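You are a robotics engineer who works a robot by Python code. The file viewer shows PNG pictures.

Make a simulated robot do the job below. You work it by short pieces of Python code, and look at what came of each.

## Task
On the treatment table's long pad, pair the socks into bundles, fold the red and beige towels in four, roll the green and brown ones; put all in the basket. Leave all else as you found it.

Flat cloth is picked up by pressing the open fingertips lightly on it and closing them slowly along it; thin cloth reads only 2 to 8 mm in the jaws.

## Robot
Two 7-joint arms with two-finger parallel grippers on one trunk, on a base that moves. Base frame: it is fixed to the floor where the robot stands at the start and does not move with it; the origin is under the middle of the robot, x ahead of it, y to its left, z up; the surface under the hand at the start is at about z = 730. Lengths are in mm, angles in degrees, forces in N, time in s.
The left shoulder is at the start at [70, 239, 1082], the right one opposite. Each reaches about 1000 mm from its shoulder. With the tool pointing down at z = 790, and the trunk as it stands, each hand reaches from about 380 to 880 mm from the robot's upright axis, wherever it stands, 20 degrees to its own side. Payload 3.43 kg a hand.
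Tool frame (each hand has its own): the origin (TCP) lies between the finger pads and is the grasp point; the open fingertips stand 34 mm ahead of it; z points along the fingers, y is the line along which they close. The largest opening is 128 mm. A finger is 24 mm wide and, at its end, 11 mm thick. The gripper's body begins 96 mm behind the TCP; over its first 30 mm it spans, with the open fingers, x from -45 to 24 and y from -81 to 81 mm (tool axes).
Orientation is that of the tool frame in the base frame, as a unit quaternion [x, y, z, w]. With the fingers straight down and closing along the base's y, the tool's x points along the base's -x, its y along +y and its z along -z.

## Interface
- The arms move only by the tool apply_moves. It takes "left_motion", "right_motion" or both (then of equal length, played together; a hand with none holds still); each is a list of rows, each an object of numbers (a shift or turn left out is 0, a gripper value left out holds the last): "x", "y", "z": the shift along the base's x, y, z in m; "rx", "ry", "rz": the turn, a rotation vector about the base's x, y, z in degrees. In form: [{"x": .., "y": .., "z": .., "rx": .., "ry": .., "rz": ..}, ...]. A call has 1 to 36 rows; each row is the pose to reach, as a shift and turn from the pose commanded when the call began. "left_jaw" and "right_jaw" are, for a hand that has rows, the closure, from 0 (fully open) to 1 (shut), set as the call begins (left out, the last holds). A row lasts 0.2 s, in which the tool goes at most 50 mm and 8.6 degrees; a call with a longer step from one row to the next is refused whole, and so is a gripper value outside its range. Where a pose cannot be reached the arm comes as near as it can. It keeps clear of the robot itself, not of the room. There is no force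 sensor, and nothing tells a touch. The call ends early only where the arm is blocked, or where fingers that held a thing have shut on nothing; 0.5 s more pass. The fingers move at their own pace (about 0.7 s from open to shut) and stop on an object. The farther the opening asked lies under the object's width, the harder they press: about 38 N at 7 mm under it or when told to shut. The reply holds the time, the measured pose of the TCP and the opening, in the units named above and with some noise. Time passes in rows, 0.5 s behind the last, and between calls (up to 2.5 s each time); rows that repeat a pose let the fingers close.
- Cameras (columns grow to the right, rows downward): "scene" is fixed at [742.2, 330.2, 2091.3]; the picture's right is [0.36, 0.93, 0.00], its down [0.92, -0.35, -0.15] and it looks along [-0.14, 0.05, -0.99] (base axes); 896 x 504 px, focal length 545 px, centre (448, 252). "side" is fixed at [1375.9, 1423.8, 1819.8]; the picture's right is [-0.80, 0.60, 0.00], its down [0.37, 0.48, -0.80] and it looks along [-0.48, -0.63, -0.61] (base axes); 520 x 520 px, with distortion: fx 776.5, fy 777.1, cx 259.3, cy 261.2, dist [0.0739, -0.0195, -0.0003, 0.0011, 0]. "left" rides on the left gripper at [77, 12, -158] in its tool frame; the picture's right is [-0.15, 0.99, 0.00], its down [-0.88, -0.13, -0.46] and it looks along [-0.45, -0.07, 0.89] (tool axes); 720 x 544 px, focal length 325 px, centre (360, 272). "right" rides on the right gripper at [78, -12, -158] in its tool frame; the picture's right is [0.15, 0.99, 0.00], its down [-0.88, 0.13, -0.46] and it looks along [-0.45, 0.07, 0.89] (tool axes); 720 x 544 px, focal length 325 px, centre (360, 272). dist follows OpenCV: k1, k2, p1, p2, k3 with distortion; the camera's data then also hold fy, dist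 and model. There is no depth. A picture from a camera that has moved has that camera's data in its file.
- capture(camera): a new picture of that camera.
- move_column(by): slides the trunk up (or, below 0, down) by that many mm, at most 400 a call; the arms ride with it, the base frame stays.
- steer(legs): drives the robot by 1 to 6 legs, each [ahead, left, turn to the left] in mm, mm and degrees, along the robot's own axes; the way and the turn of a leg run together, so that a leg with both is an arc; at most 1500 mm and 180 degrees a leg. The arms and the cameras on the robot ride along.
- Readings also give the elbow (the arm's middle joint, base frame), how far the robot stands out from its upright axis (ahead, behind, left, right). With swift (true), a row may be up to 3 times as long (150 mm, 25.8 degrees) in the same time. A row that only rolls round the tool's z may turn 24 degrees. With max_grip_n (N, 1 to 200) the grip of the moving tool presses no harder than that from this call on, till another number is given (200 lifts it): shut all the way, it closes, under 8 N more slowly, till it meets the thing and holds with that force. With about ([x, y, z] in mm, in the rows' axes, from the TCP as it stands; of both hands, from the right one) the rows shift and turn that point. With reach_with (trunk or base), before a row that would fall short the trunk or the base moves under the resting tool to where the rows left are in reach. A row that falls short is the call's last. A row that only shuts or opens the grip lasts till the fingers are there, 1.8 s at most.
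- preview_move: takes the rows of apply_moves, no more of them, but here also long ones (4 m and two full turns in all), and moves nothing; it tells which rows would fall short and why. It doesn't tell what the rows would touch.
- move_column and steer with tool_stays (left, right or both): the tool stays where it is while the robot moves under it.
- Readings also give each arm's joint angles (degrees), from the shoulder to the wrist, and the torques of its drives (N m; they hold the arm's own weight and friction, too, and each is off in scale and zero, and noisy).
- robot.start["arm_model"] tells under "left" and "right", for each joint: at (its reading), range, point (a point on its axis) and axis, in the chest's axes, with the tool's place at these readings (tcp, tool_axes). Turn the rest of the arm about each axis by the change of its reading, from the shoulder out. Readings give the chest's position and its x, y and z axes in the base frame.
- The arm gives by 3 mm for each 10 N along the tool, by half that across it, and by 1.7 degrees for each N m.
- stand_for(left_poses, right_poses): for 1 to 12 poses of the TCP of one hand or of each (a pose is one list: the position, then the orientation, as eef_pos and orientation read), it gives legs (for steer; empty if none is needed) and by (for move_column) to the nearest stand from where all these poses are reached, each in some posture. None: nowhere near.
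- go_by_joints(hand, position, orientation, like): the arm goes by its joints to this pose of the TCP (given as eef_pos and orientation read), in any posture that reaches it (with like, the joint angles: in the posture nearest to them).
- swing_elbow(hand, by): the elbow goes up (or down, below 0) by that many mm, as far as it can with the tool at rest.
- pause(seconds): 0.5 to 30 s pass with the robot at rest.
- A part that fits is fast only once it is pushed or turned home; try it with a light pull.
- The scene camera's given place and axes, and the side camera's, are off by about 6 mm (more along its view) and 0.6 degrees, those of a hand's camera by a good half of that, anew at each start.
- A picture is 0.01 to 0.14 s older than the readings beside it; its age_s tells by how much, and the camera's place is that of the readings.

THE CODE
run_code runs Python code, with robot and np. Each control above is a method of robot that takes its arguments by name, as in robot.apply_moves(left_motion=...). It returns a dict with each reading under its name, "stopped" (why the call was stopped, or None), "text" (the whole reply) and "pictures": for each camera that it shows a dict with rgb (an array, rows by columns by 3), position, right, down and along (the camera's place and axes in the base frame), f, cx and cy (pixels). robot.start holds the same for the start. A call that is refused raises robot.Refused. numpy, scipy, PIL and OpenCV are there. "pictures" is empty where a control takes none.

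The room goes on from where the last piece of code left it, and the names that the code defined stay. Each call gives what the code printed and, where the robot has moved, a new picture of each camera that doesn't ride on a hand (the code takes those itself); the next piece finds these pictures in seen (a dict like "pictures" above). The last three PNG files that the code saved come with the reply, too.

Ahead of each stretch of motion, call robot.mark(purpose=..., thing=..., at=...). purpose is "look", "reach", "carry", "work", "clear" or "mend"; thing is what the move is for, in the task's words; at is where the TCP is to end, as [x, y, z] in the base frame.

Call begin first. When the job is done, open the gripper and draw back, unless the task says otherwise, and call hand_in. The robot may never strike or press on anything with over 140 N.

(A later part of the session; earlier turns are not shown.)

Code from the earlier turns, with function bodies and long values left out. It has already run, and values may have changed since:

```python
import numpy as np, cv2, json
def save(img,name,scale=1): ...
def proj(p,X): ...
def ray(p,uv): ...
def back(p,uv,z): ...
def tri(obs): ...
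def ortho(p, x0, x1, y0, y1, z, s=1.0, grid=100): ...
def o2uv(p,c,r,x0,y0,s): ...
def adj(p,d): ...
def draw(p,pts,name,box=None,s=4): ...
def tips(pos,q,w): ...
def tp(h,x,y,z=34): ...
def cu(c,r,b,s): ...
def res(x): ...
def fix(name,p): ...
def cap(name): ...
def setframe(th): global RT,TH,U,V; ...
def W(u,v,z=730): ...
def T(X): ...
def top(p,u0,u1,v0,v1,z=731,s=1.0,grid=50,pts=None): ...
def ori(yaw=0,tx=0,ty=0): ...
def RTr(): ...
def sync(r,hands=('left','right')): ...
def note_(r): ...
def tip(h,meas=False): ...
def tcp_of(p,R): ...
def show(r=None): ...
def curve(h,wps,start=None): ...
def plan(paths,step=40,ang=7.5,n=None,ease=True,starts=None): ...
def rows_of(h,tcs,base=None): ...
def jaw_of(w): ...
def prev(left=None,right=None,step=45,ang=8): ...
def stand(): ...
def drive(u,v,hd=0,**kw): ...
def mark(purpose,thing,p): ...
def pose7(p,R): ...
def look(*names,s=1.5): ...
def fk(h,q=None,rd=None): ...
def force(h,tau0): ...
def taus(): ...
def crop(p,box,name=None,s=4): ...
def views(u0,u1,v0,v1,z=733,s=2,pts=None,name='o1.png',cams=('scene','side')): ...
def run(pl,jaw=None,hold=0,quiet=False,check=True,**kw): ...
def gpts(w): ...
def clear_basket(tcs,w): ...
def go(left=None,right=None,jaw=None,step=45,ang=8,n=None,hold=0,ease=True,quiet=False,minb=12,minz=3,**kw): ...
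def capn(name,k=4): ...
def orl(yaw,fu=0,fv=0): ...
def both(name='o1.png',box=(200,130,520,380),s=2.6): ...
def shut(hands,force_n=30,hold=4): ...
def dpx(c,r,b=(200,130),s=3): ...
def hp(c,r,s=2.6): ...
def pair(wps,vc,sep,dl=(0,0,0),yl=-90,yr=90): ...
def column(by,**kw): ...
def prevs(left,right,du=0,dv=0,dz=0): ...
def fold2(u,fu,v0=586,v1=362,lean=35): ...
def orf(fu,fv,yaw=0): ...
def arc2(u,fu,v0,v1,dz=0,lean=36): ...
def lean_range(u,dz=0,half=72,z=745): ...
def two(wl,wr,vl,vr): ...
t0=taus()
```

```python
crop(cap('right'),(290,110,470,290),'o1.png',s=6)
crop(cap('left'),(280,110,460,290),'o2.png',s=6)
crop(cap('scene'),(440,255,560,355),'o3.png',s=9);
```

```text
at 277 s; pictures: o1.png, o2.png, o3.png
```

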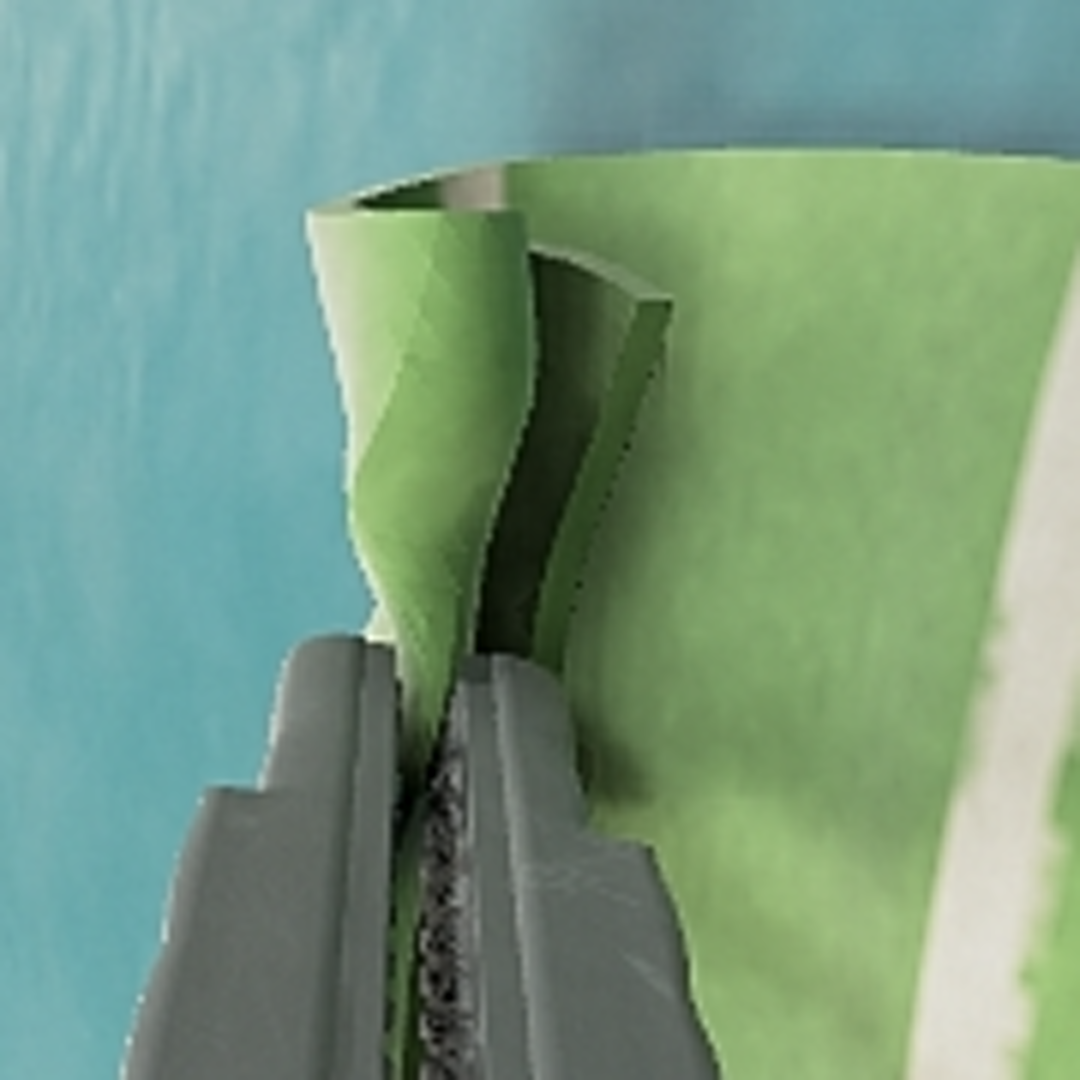

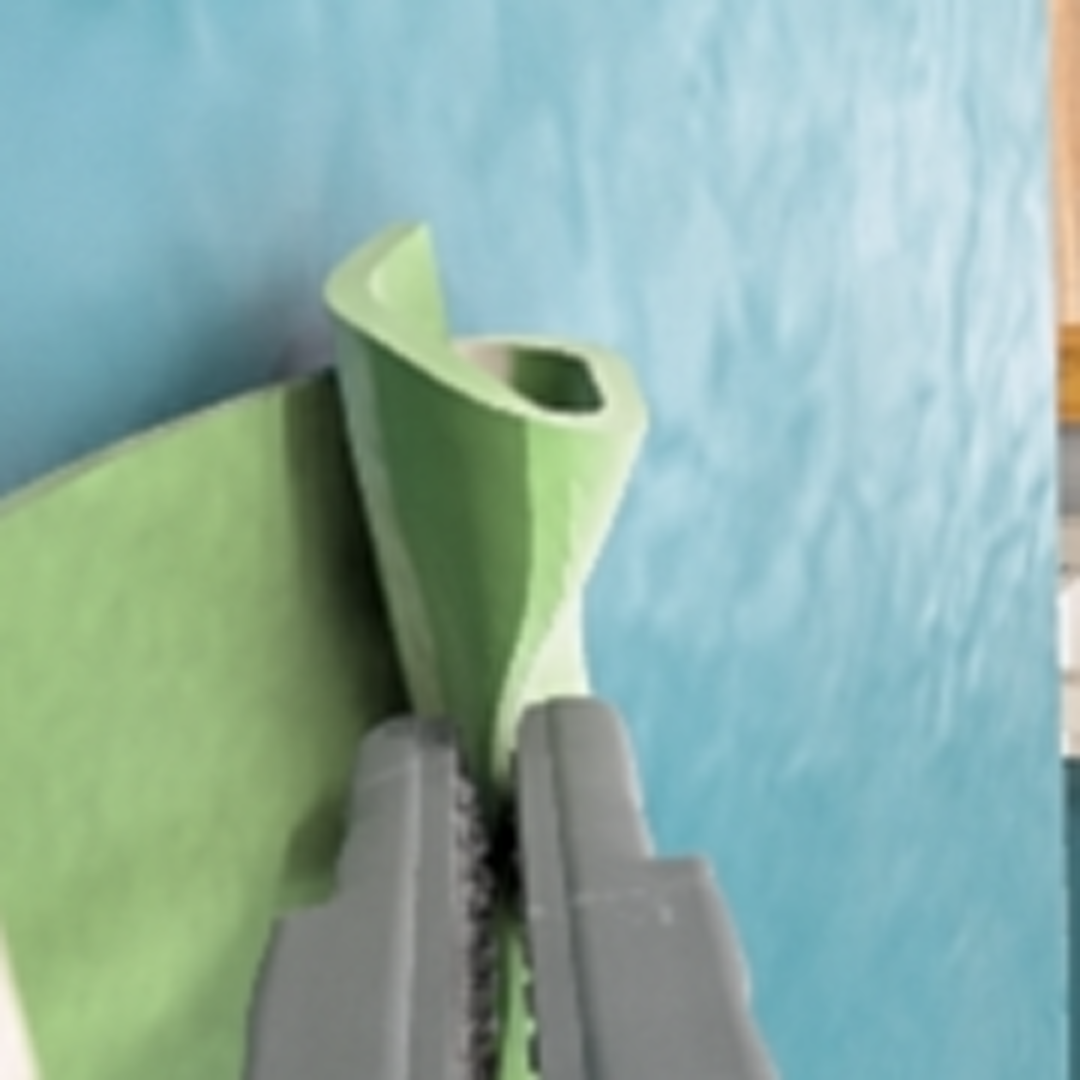

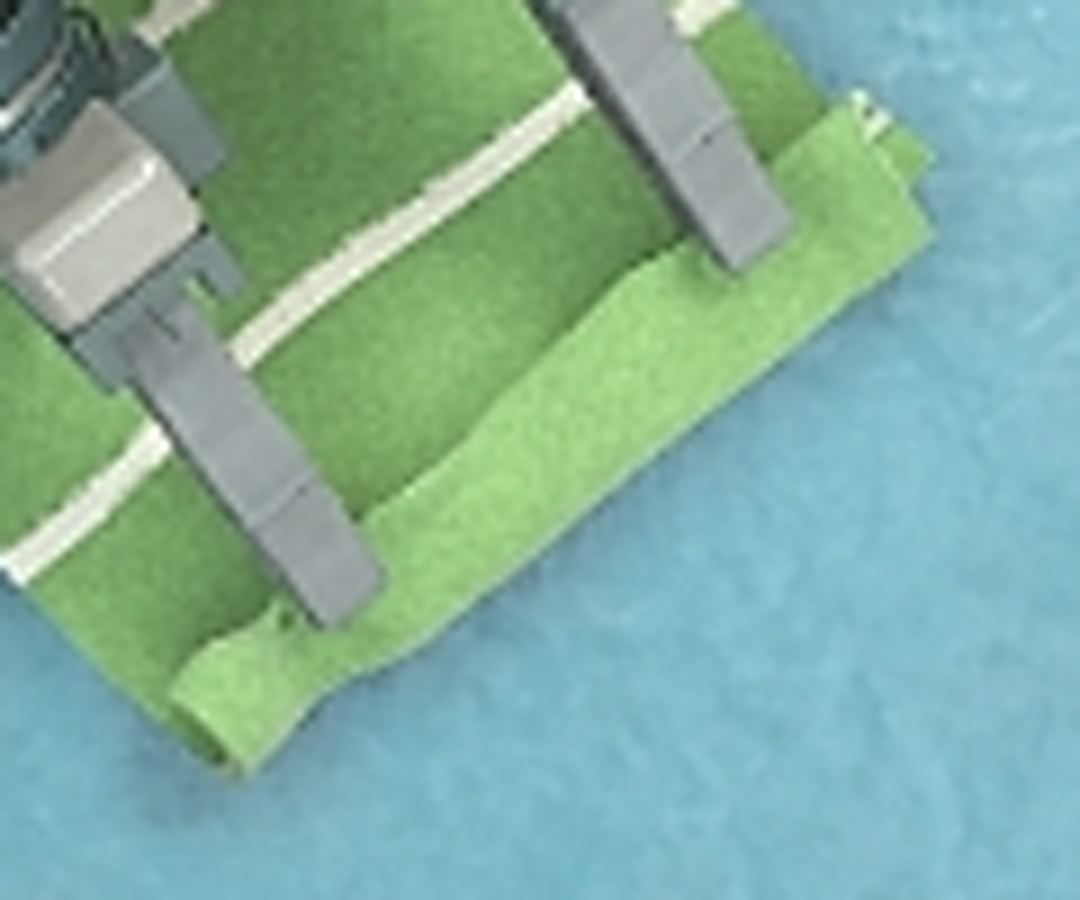

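```python
mark('mend','green towel',(840,235,772))
go(**two([(836,768,60)],[(843,775,60)],308,160),n=2)
both('o2.png',box=(240,110,500,330),s=3.4)
save(crop(cap('side'),(150,280,370,420),s=6),'o3.png')
```

```text
left tip [836.4 308.4 767.7] cmd [836. 308. 768.] w 4.7 j [71, 21, -119, 110, 0, -86, 27]
right tip [842.2 159.4 773.5] cmd [843. 160. 775.] w 4.7 j [66, 25, -111, 110, -3, -85, 19]
at 278 s; pictures: scene, side, o2.png, o3.png
```

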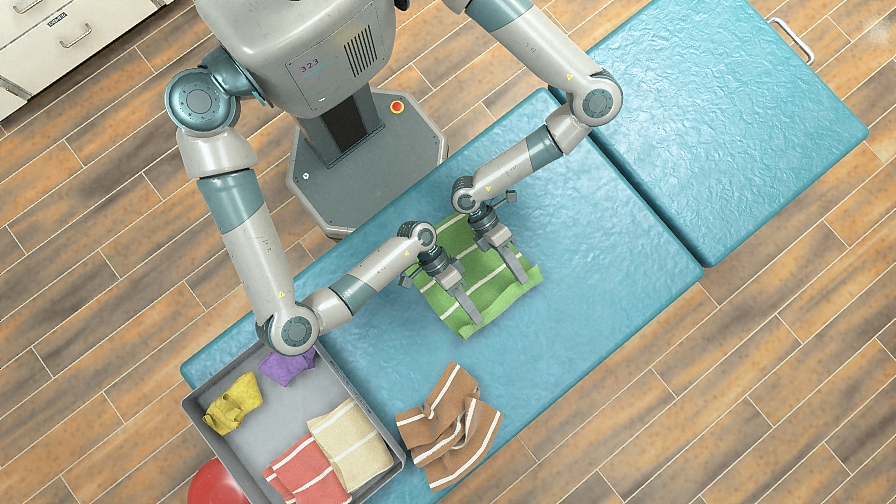

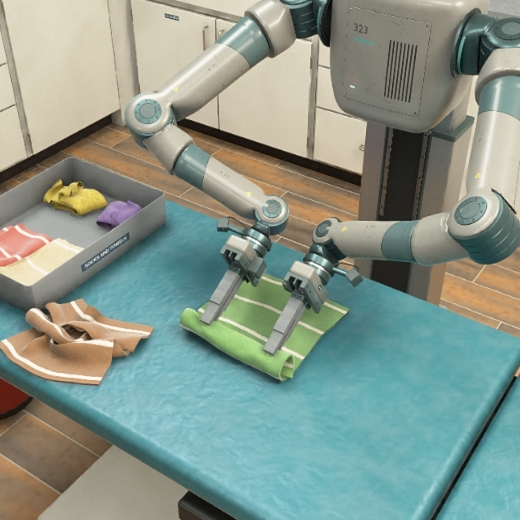

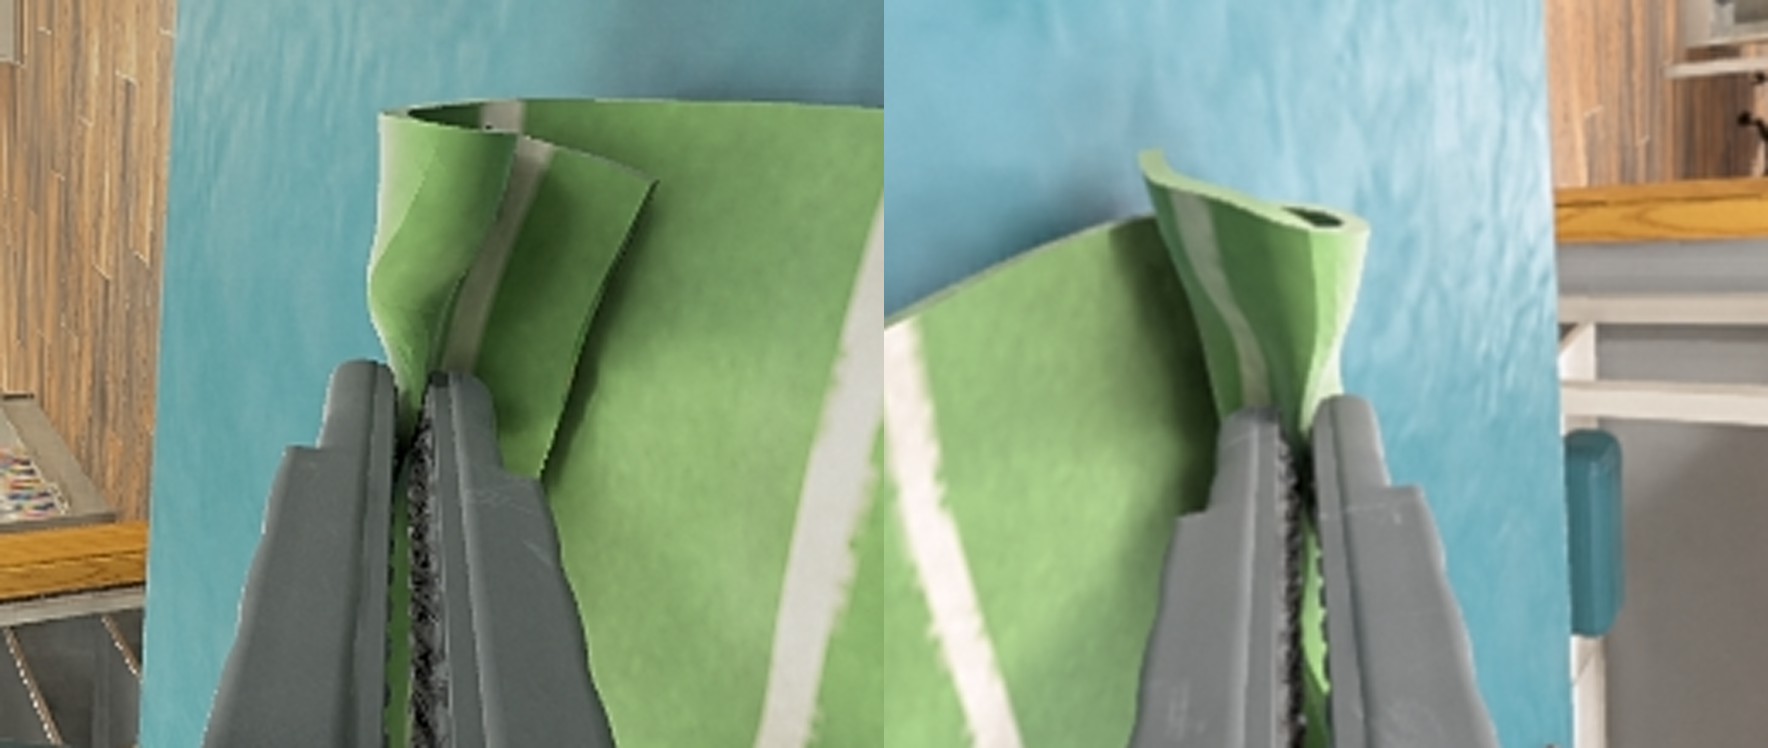

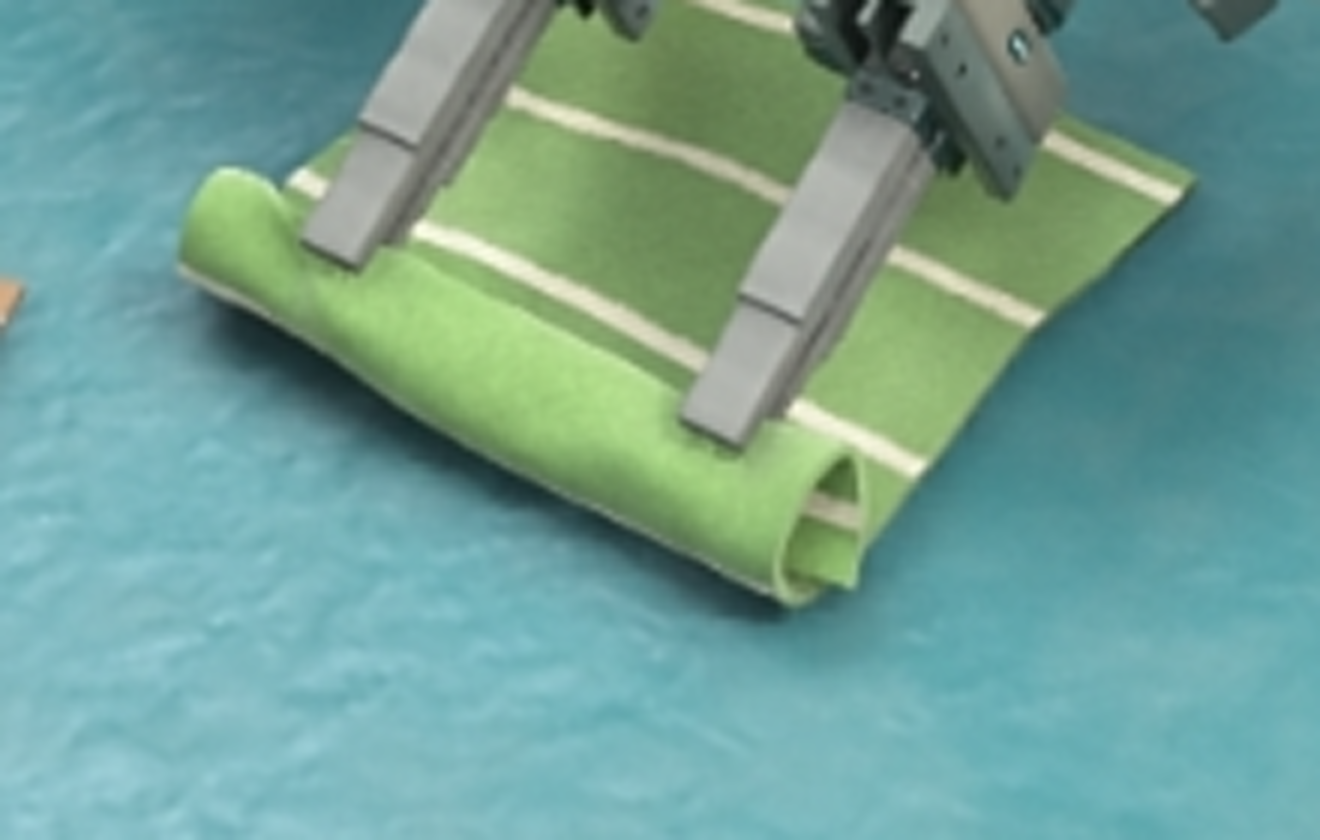

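```python
Rc=cap('right')
for z in(733,738,745):
    print(z,[T(back(Rc,np.array(p),z)) for p in((433.2,162.9),(416,200),(399,250.6))])
print(T(Rc['position']))
```

```text
733 [array([836.1, 110.5, 733. ]), array([843.4, 135.7, 733. ]), array([848.6, 174.6, 733. ])]
738 [array([830.8, 109.7, 738. ]), array([837.9, 134. , 738. ]), array([842.9, 171.6, 738. ])]
745 [array([823.5, 108.5, 745. ]), array([830.2, 131.6, 745. ]), array([835. , 167.3, 745. ])]
[683.7  86.2 878.1]
at 278 s; pictures: none, as the robot has not moved
```

```python
mark('work','green towel',(826,235,751))
go(**two([(832,765,60),(822,761,60),(819,756,60),(824,751,58)],[(838,769,60),(821,765,60),(817,758,60),(826,751,58)],308,160),step=12)
both('o2.png',box=(240,110,500,330),s=3.4)
views(740,920,40,420,z=740,s=2.5,name='o1.png')
save(crop(cap('side'),(150,280,370,420),s=6),'o3.png')
```

```text
left tip [824.3 308.5 751.7] cmd [824. 308. 751.] w 4.7 j [70, 21, -120, 110, 0, -86, 28]
right tip [824.9 159.9 750.5] cmd [826. 160. 751.] w 4.7 j [64, 24, -112, 110, -4, -86, 20]
at 279 s; pictures: scene, side, o2.png, o1.png, o3.png
```

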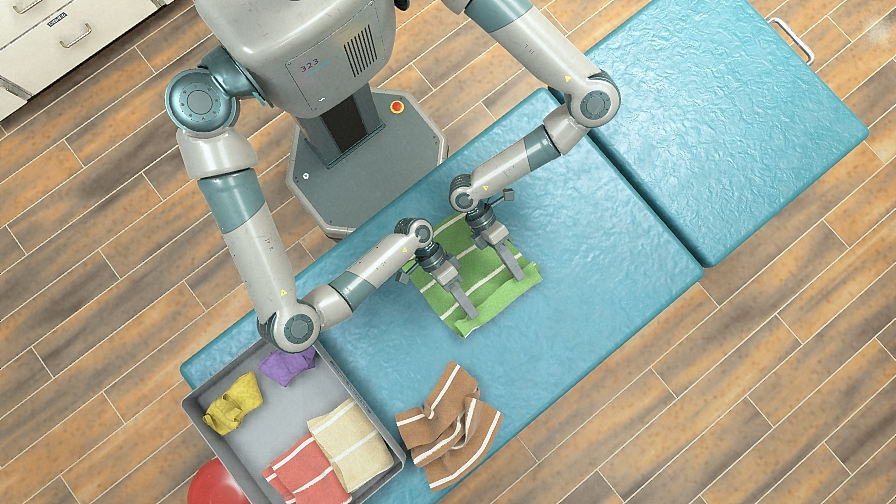

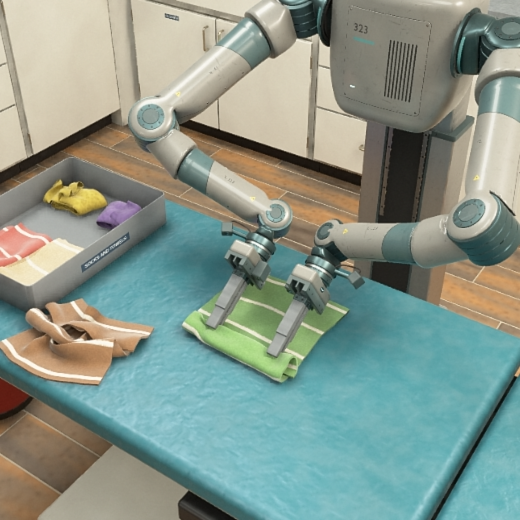

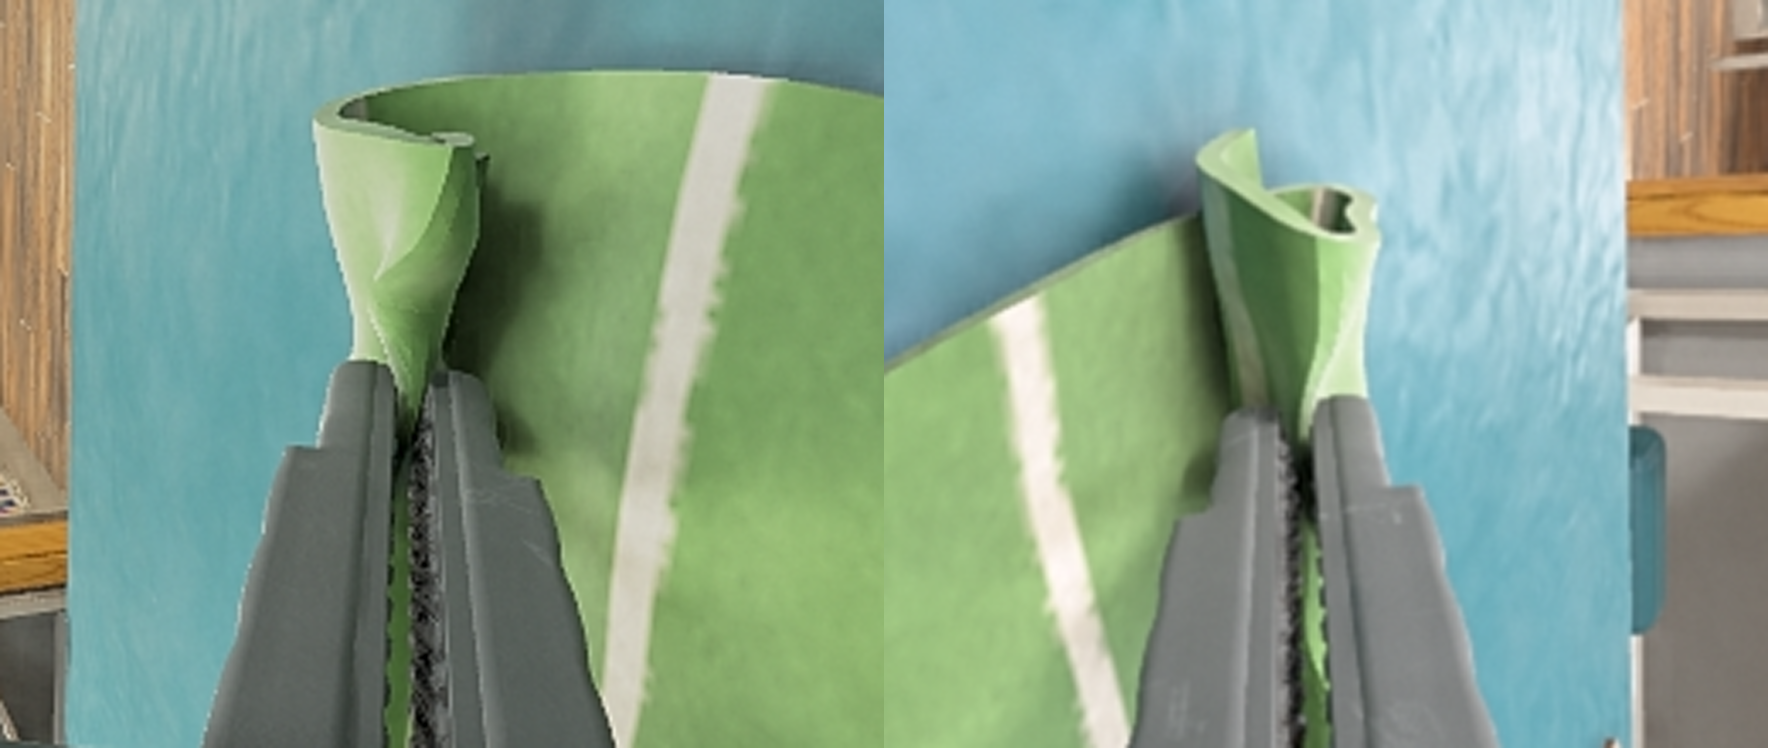

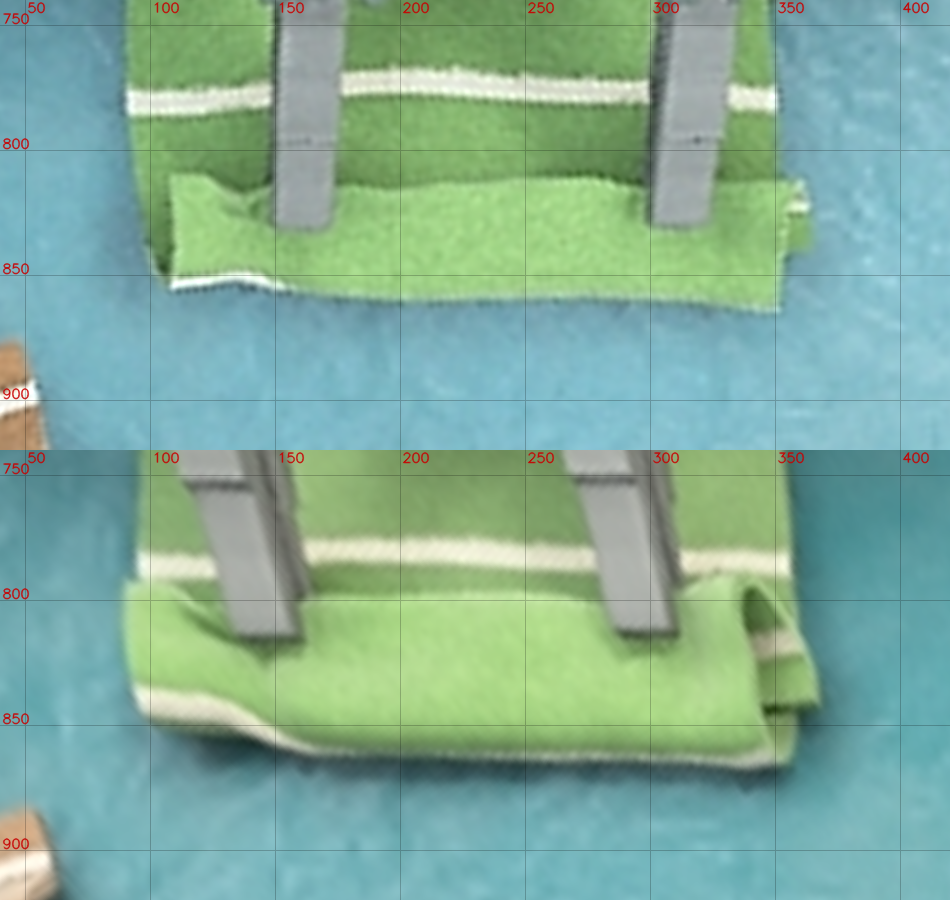

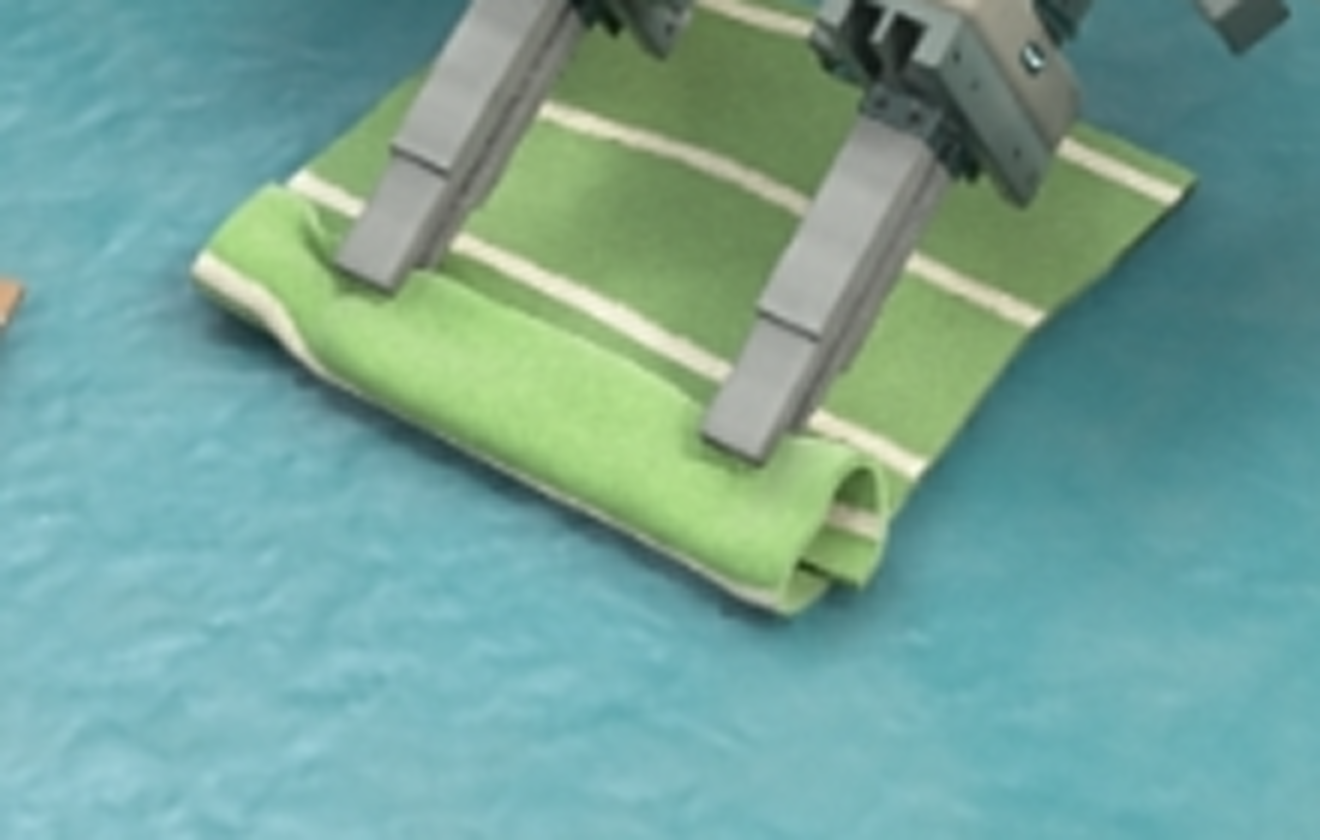

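```python
mark('clear','green towel',(796,235,775))
go(**two([(824,751,58)],[(826,751,58)],308,160),n=1,hold=1,jaw={'left':15,'right':15},quiet=True)
go(**two([(810,751,58),(795,757,55),(792,780,45)],[(812,751,58),(795,757,55),(792,780,45)],308,160),step=20)
both('o2.png',box=(200,110,540,330),s=2.7)
views(740,920,40,420,z=740,s=2.5,name='o1.png')
save(crop(cap('side'),(150,280,370,420),s=6),'o3.png')
```

```text
left tip [792.2 308.2 780. ] cmd [792. 308. 780.] w 14.4 j [76, 23, -115, 118, 19, -84, 22]
right tip [791.4 159.4 779.2] cmd [792. 160. 780.] w 14.8 j [70, 27, -107, 118, 16, -86, 15]
at 282 s; pictures: scene, side, o2.png, o1.png, o3.png
```

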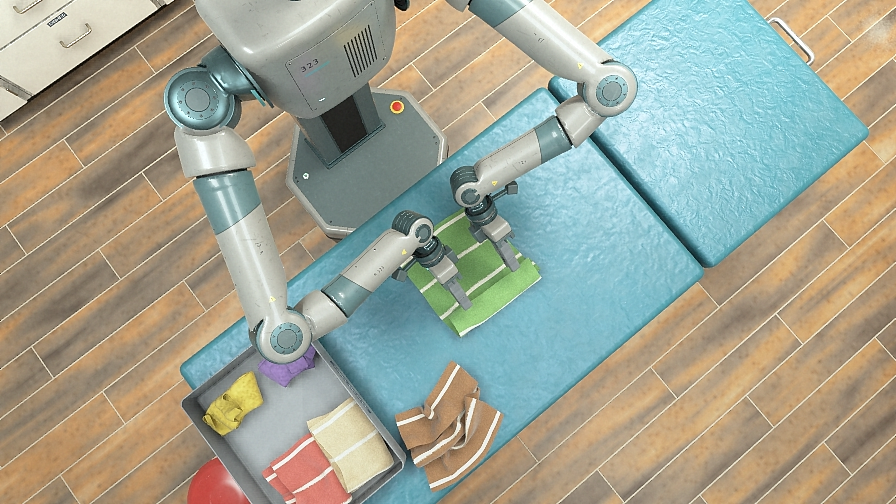

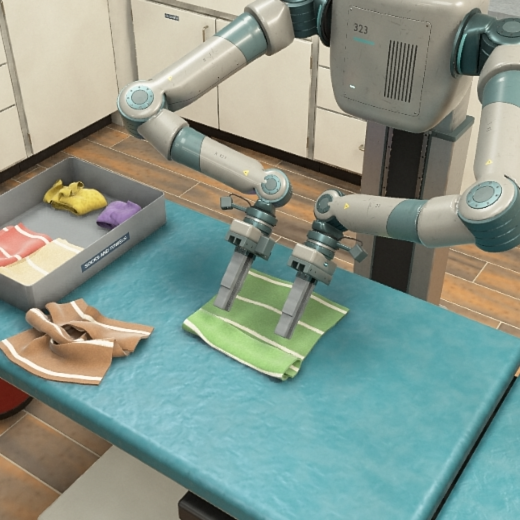

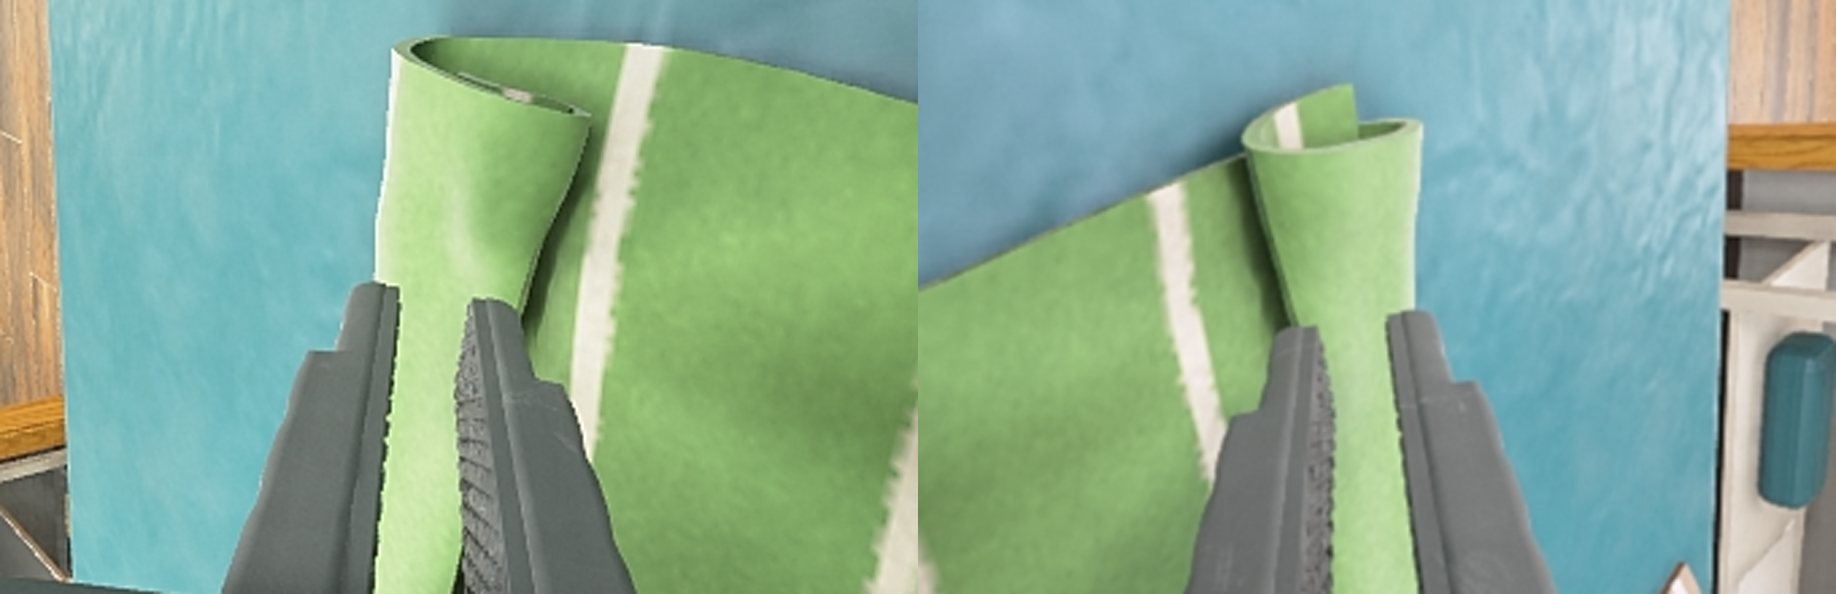

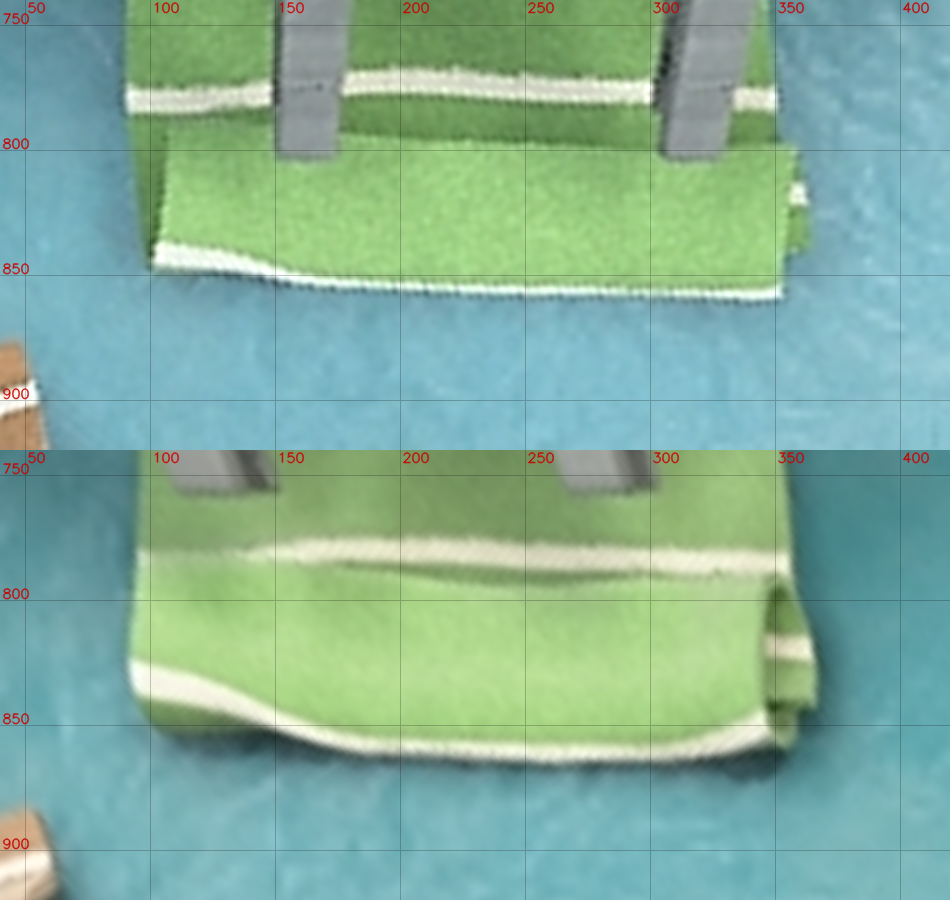

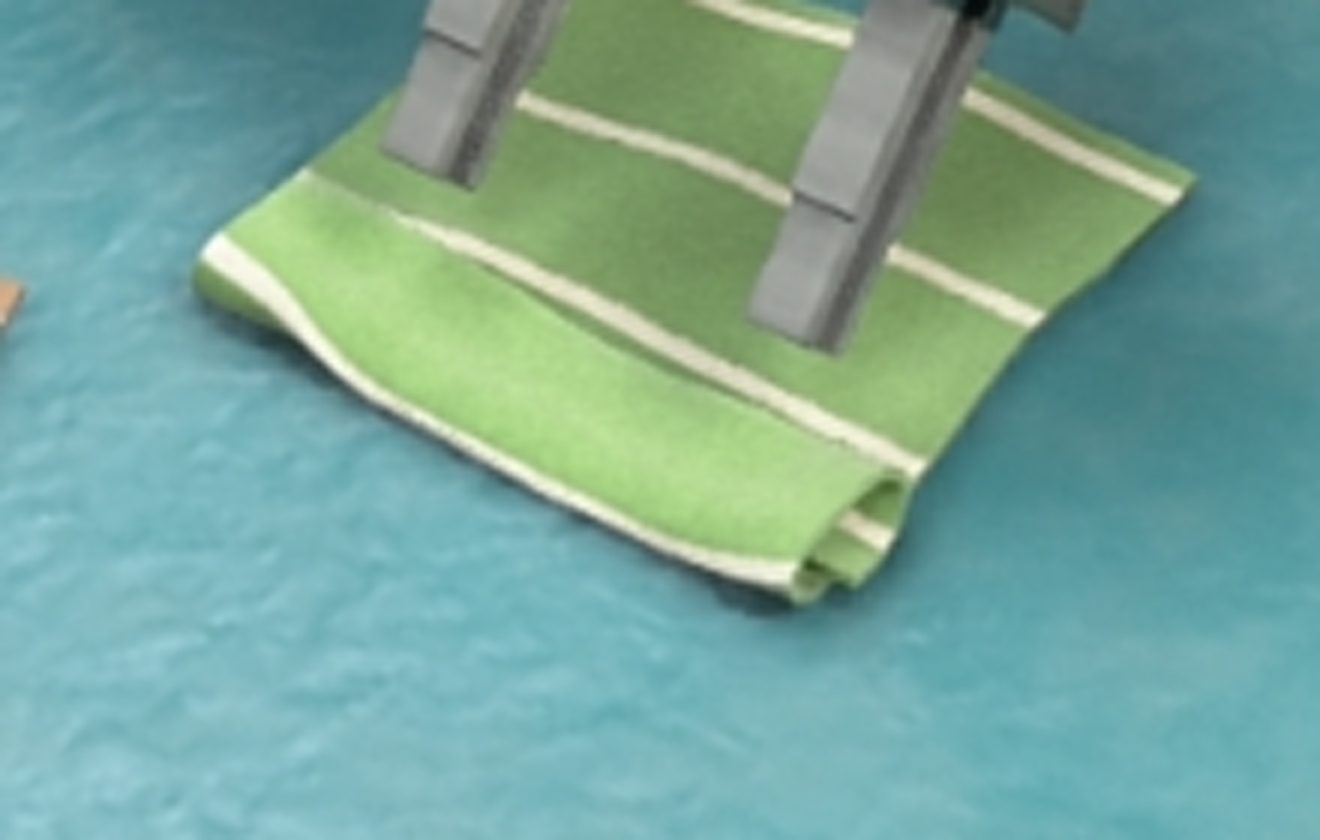

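```python
mark('work','green towel',(804,235,736))
go(**two([(776,762,18),(772,742,2),(779,735.8,0),(806,735.8,0)],[(774,762,18),(768,742,2),(775,735.8,0),(804,735.8,0)],306,162),step=18)
both('o2.png',box=(140,110,580,380),s=2.1)
views(700,920,40,420,z=740,s=2.5,name='o1.png')
save(crop(cap('side'),(150,280,370,420),s=6),'o3.png')
```

```text
left tip [805.6 306.4 736.1] cmd [806.  306.  735.8] w 14.4 j [79, 19, -105, 83, 81, -71, -23]
right tip [803.5 161.5 735.3] cmd [804.  162.  735.8] w 14.8 j [74, 21, -97, 85, 76, -76, -24]
at 285 s; pictures: scene, side, o2.png, o1.png, o3.png
```

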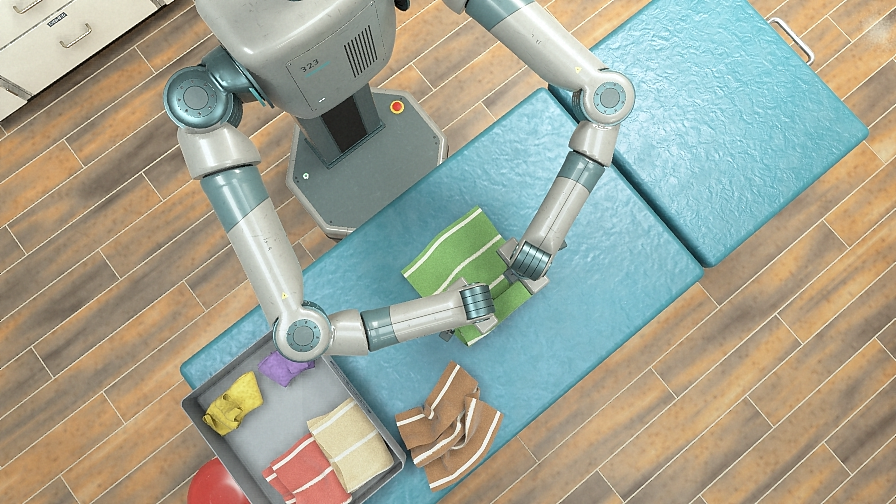

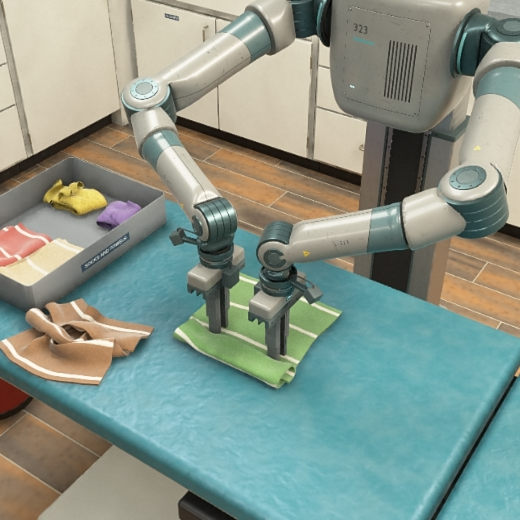

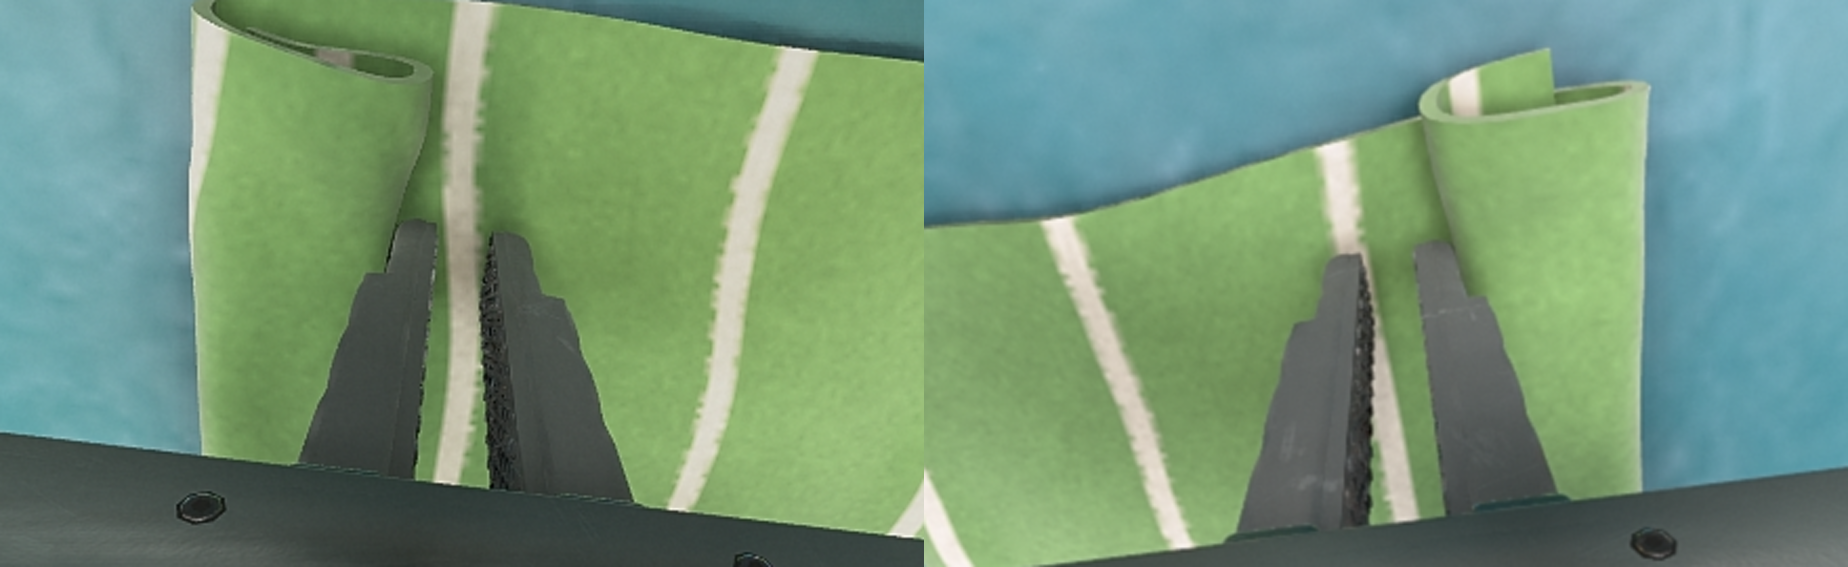

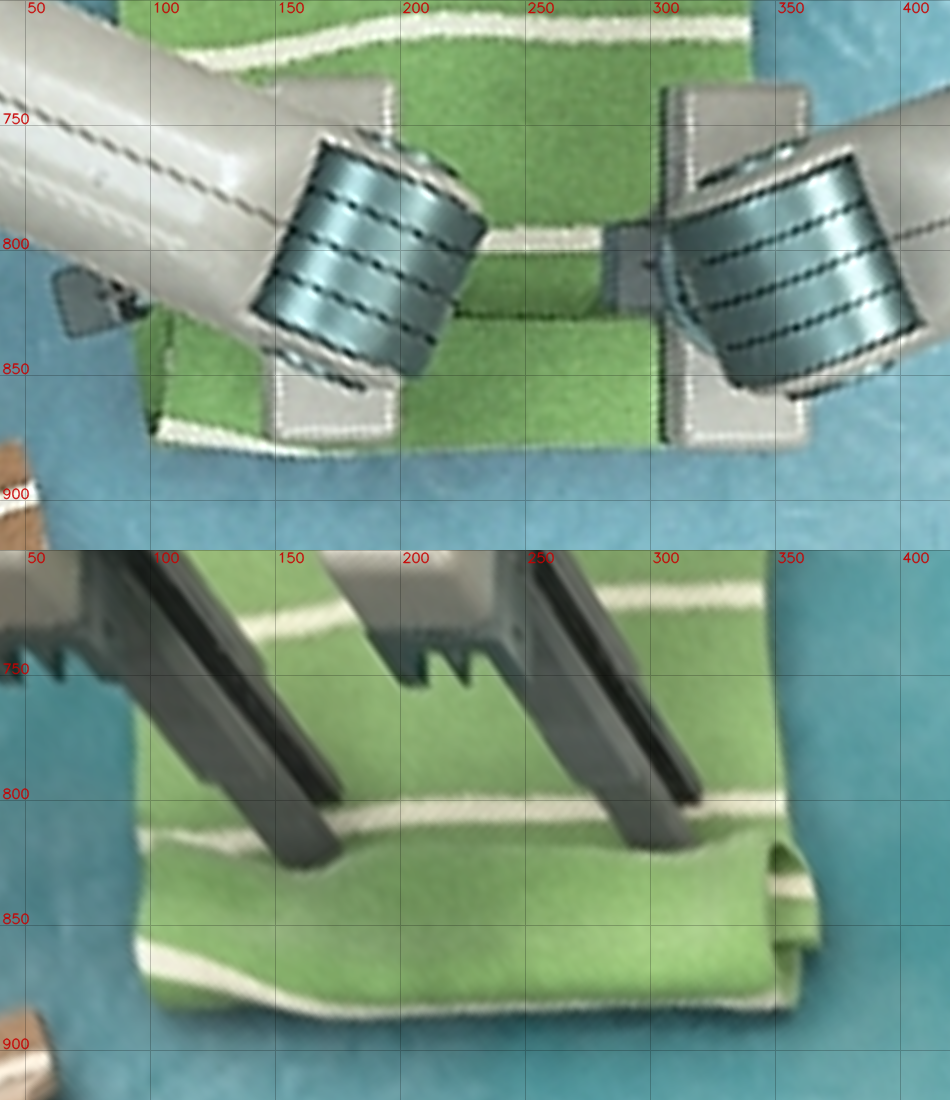

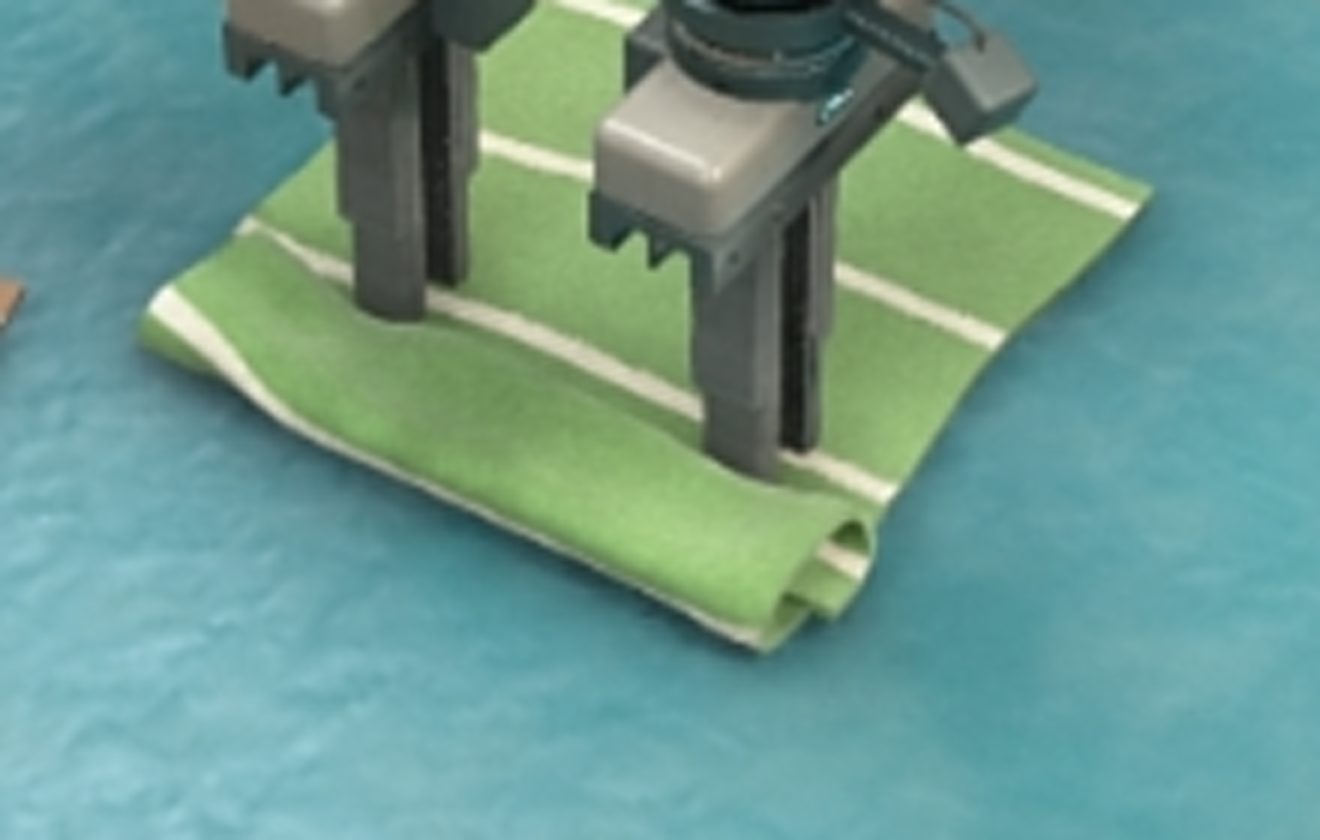

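```python
mark('work','green towel',(805,235,734))
t0=taus()
go(**two([(806,733.2,7)],[(804,733.2,7)],306,162),n=2)
for h in('left','right'): print(h,force(h,t0[h])[0])
go(**two([(806,733.6,7)],[(804,733.6,7)],306,162),n=1,hold=1,jaw={'left':42,'right':42})
for h in('left','right'): print(h,force(h,t0[h])[0])
both('o2.png',box=(140,110,580,380),s=2.1)
views(700,920,40,420,z=740,s=2.5,name='o1.png')
save(crop(cap('side'),(150,280,370,420),s=6),'o3.png')
```

```text
left tip [806.  306.5 734.7] cmd [806.  306.  733.2] w 14.4 j [80, 20, -108, 90, 73, -67, -14]
right tip [803.5 161.6 734.5] cmd [804.  162.  733.2] w 14.8 j [74, 23, -98, 91, 67, -74, -17]
left [ 1.3 -0.5  2.9]
right [ 0.8 -1.4  3.5]
left tip [807.4 306.5 736.1] cmd [806.  306.  733.6] w 42.1 j [80, 20, -108, 90, 73, -67, -14]
right tip [803.9 162.2 736. ] cmd [804.  162.  733.6] w 41.3 j [74, 23, -98, 92, 67, -74, -17]
left [ 2.  -0.3  5.5]
right [ 1.  -0.2  6.5]
at 291 s; pictures: scene, side, o2.png, o1.png, o3.png
```

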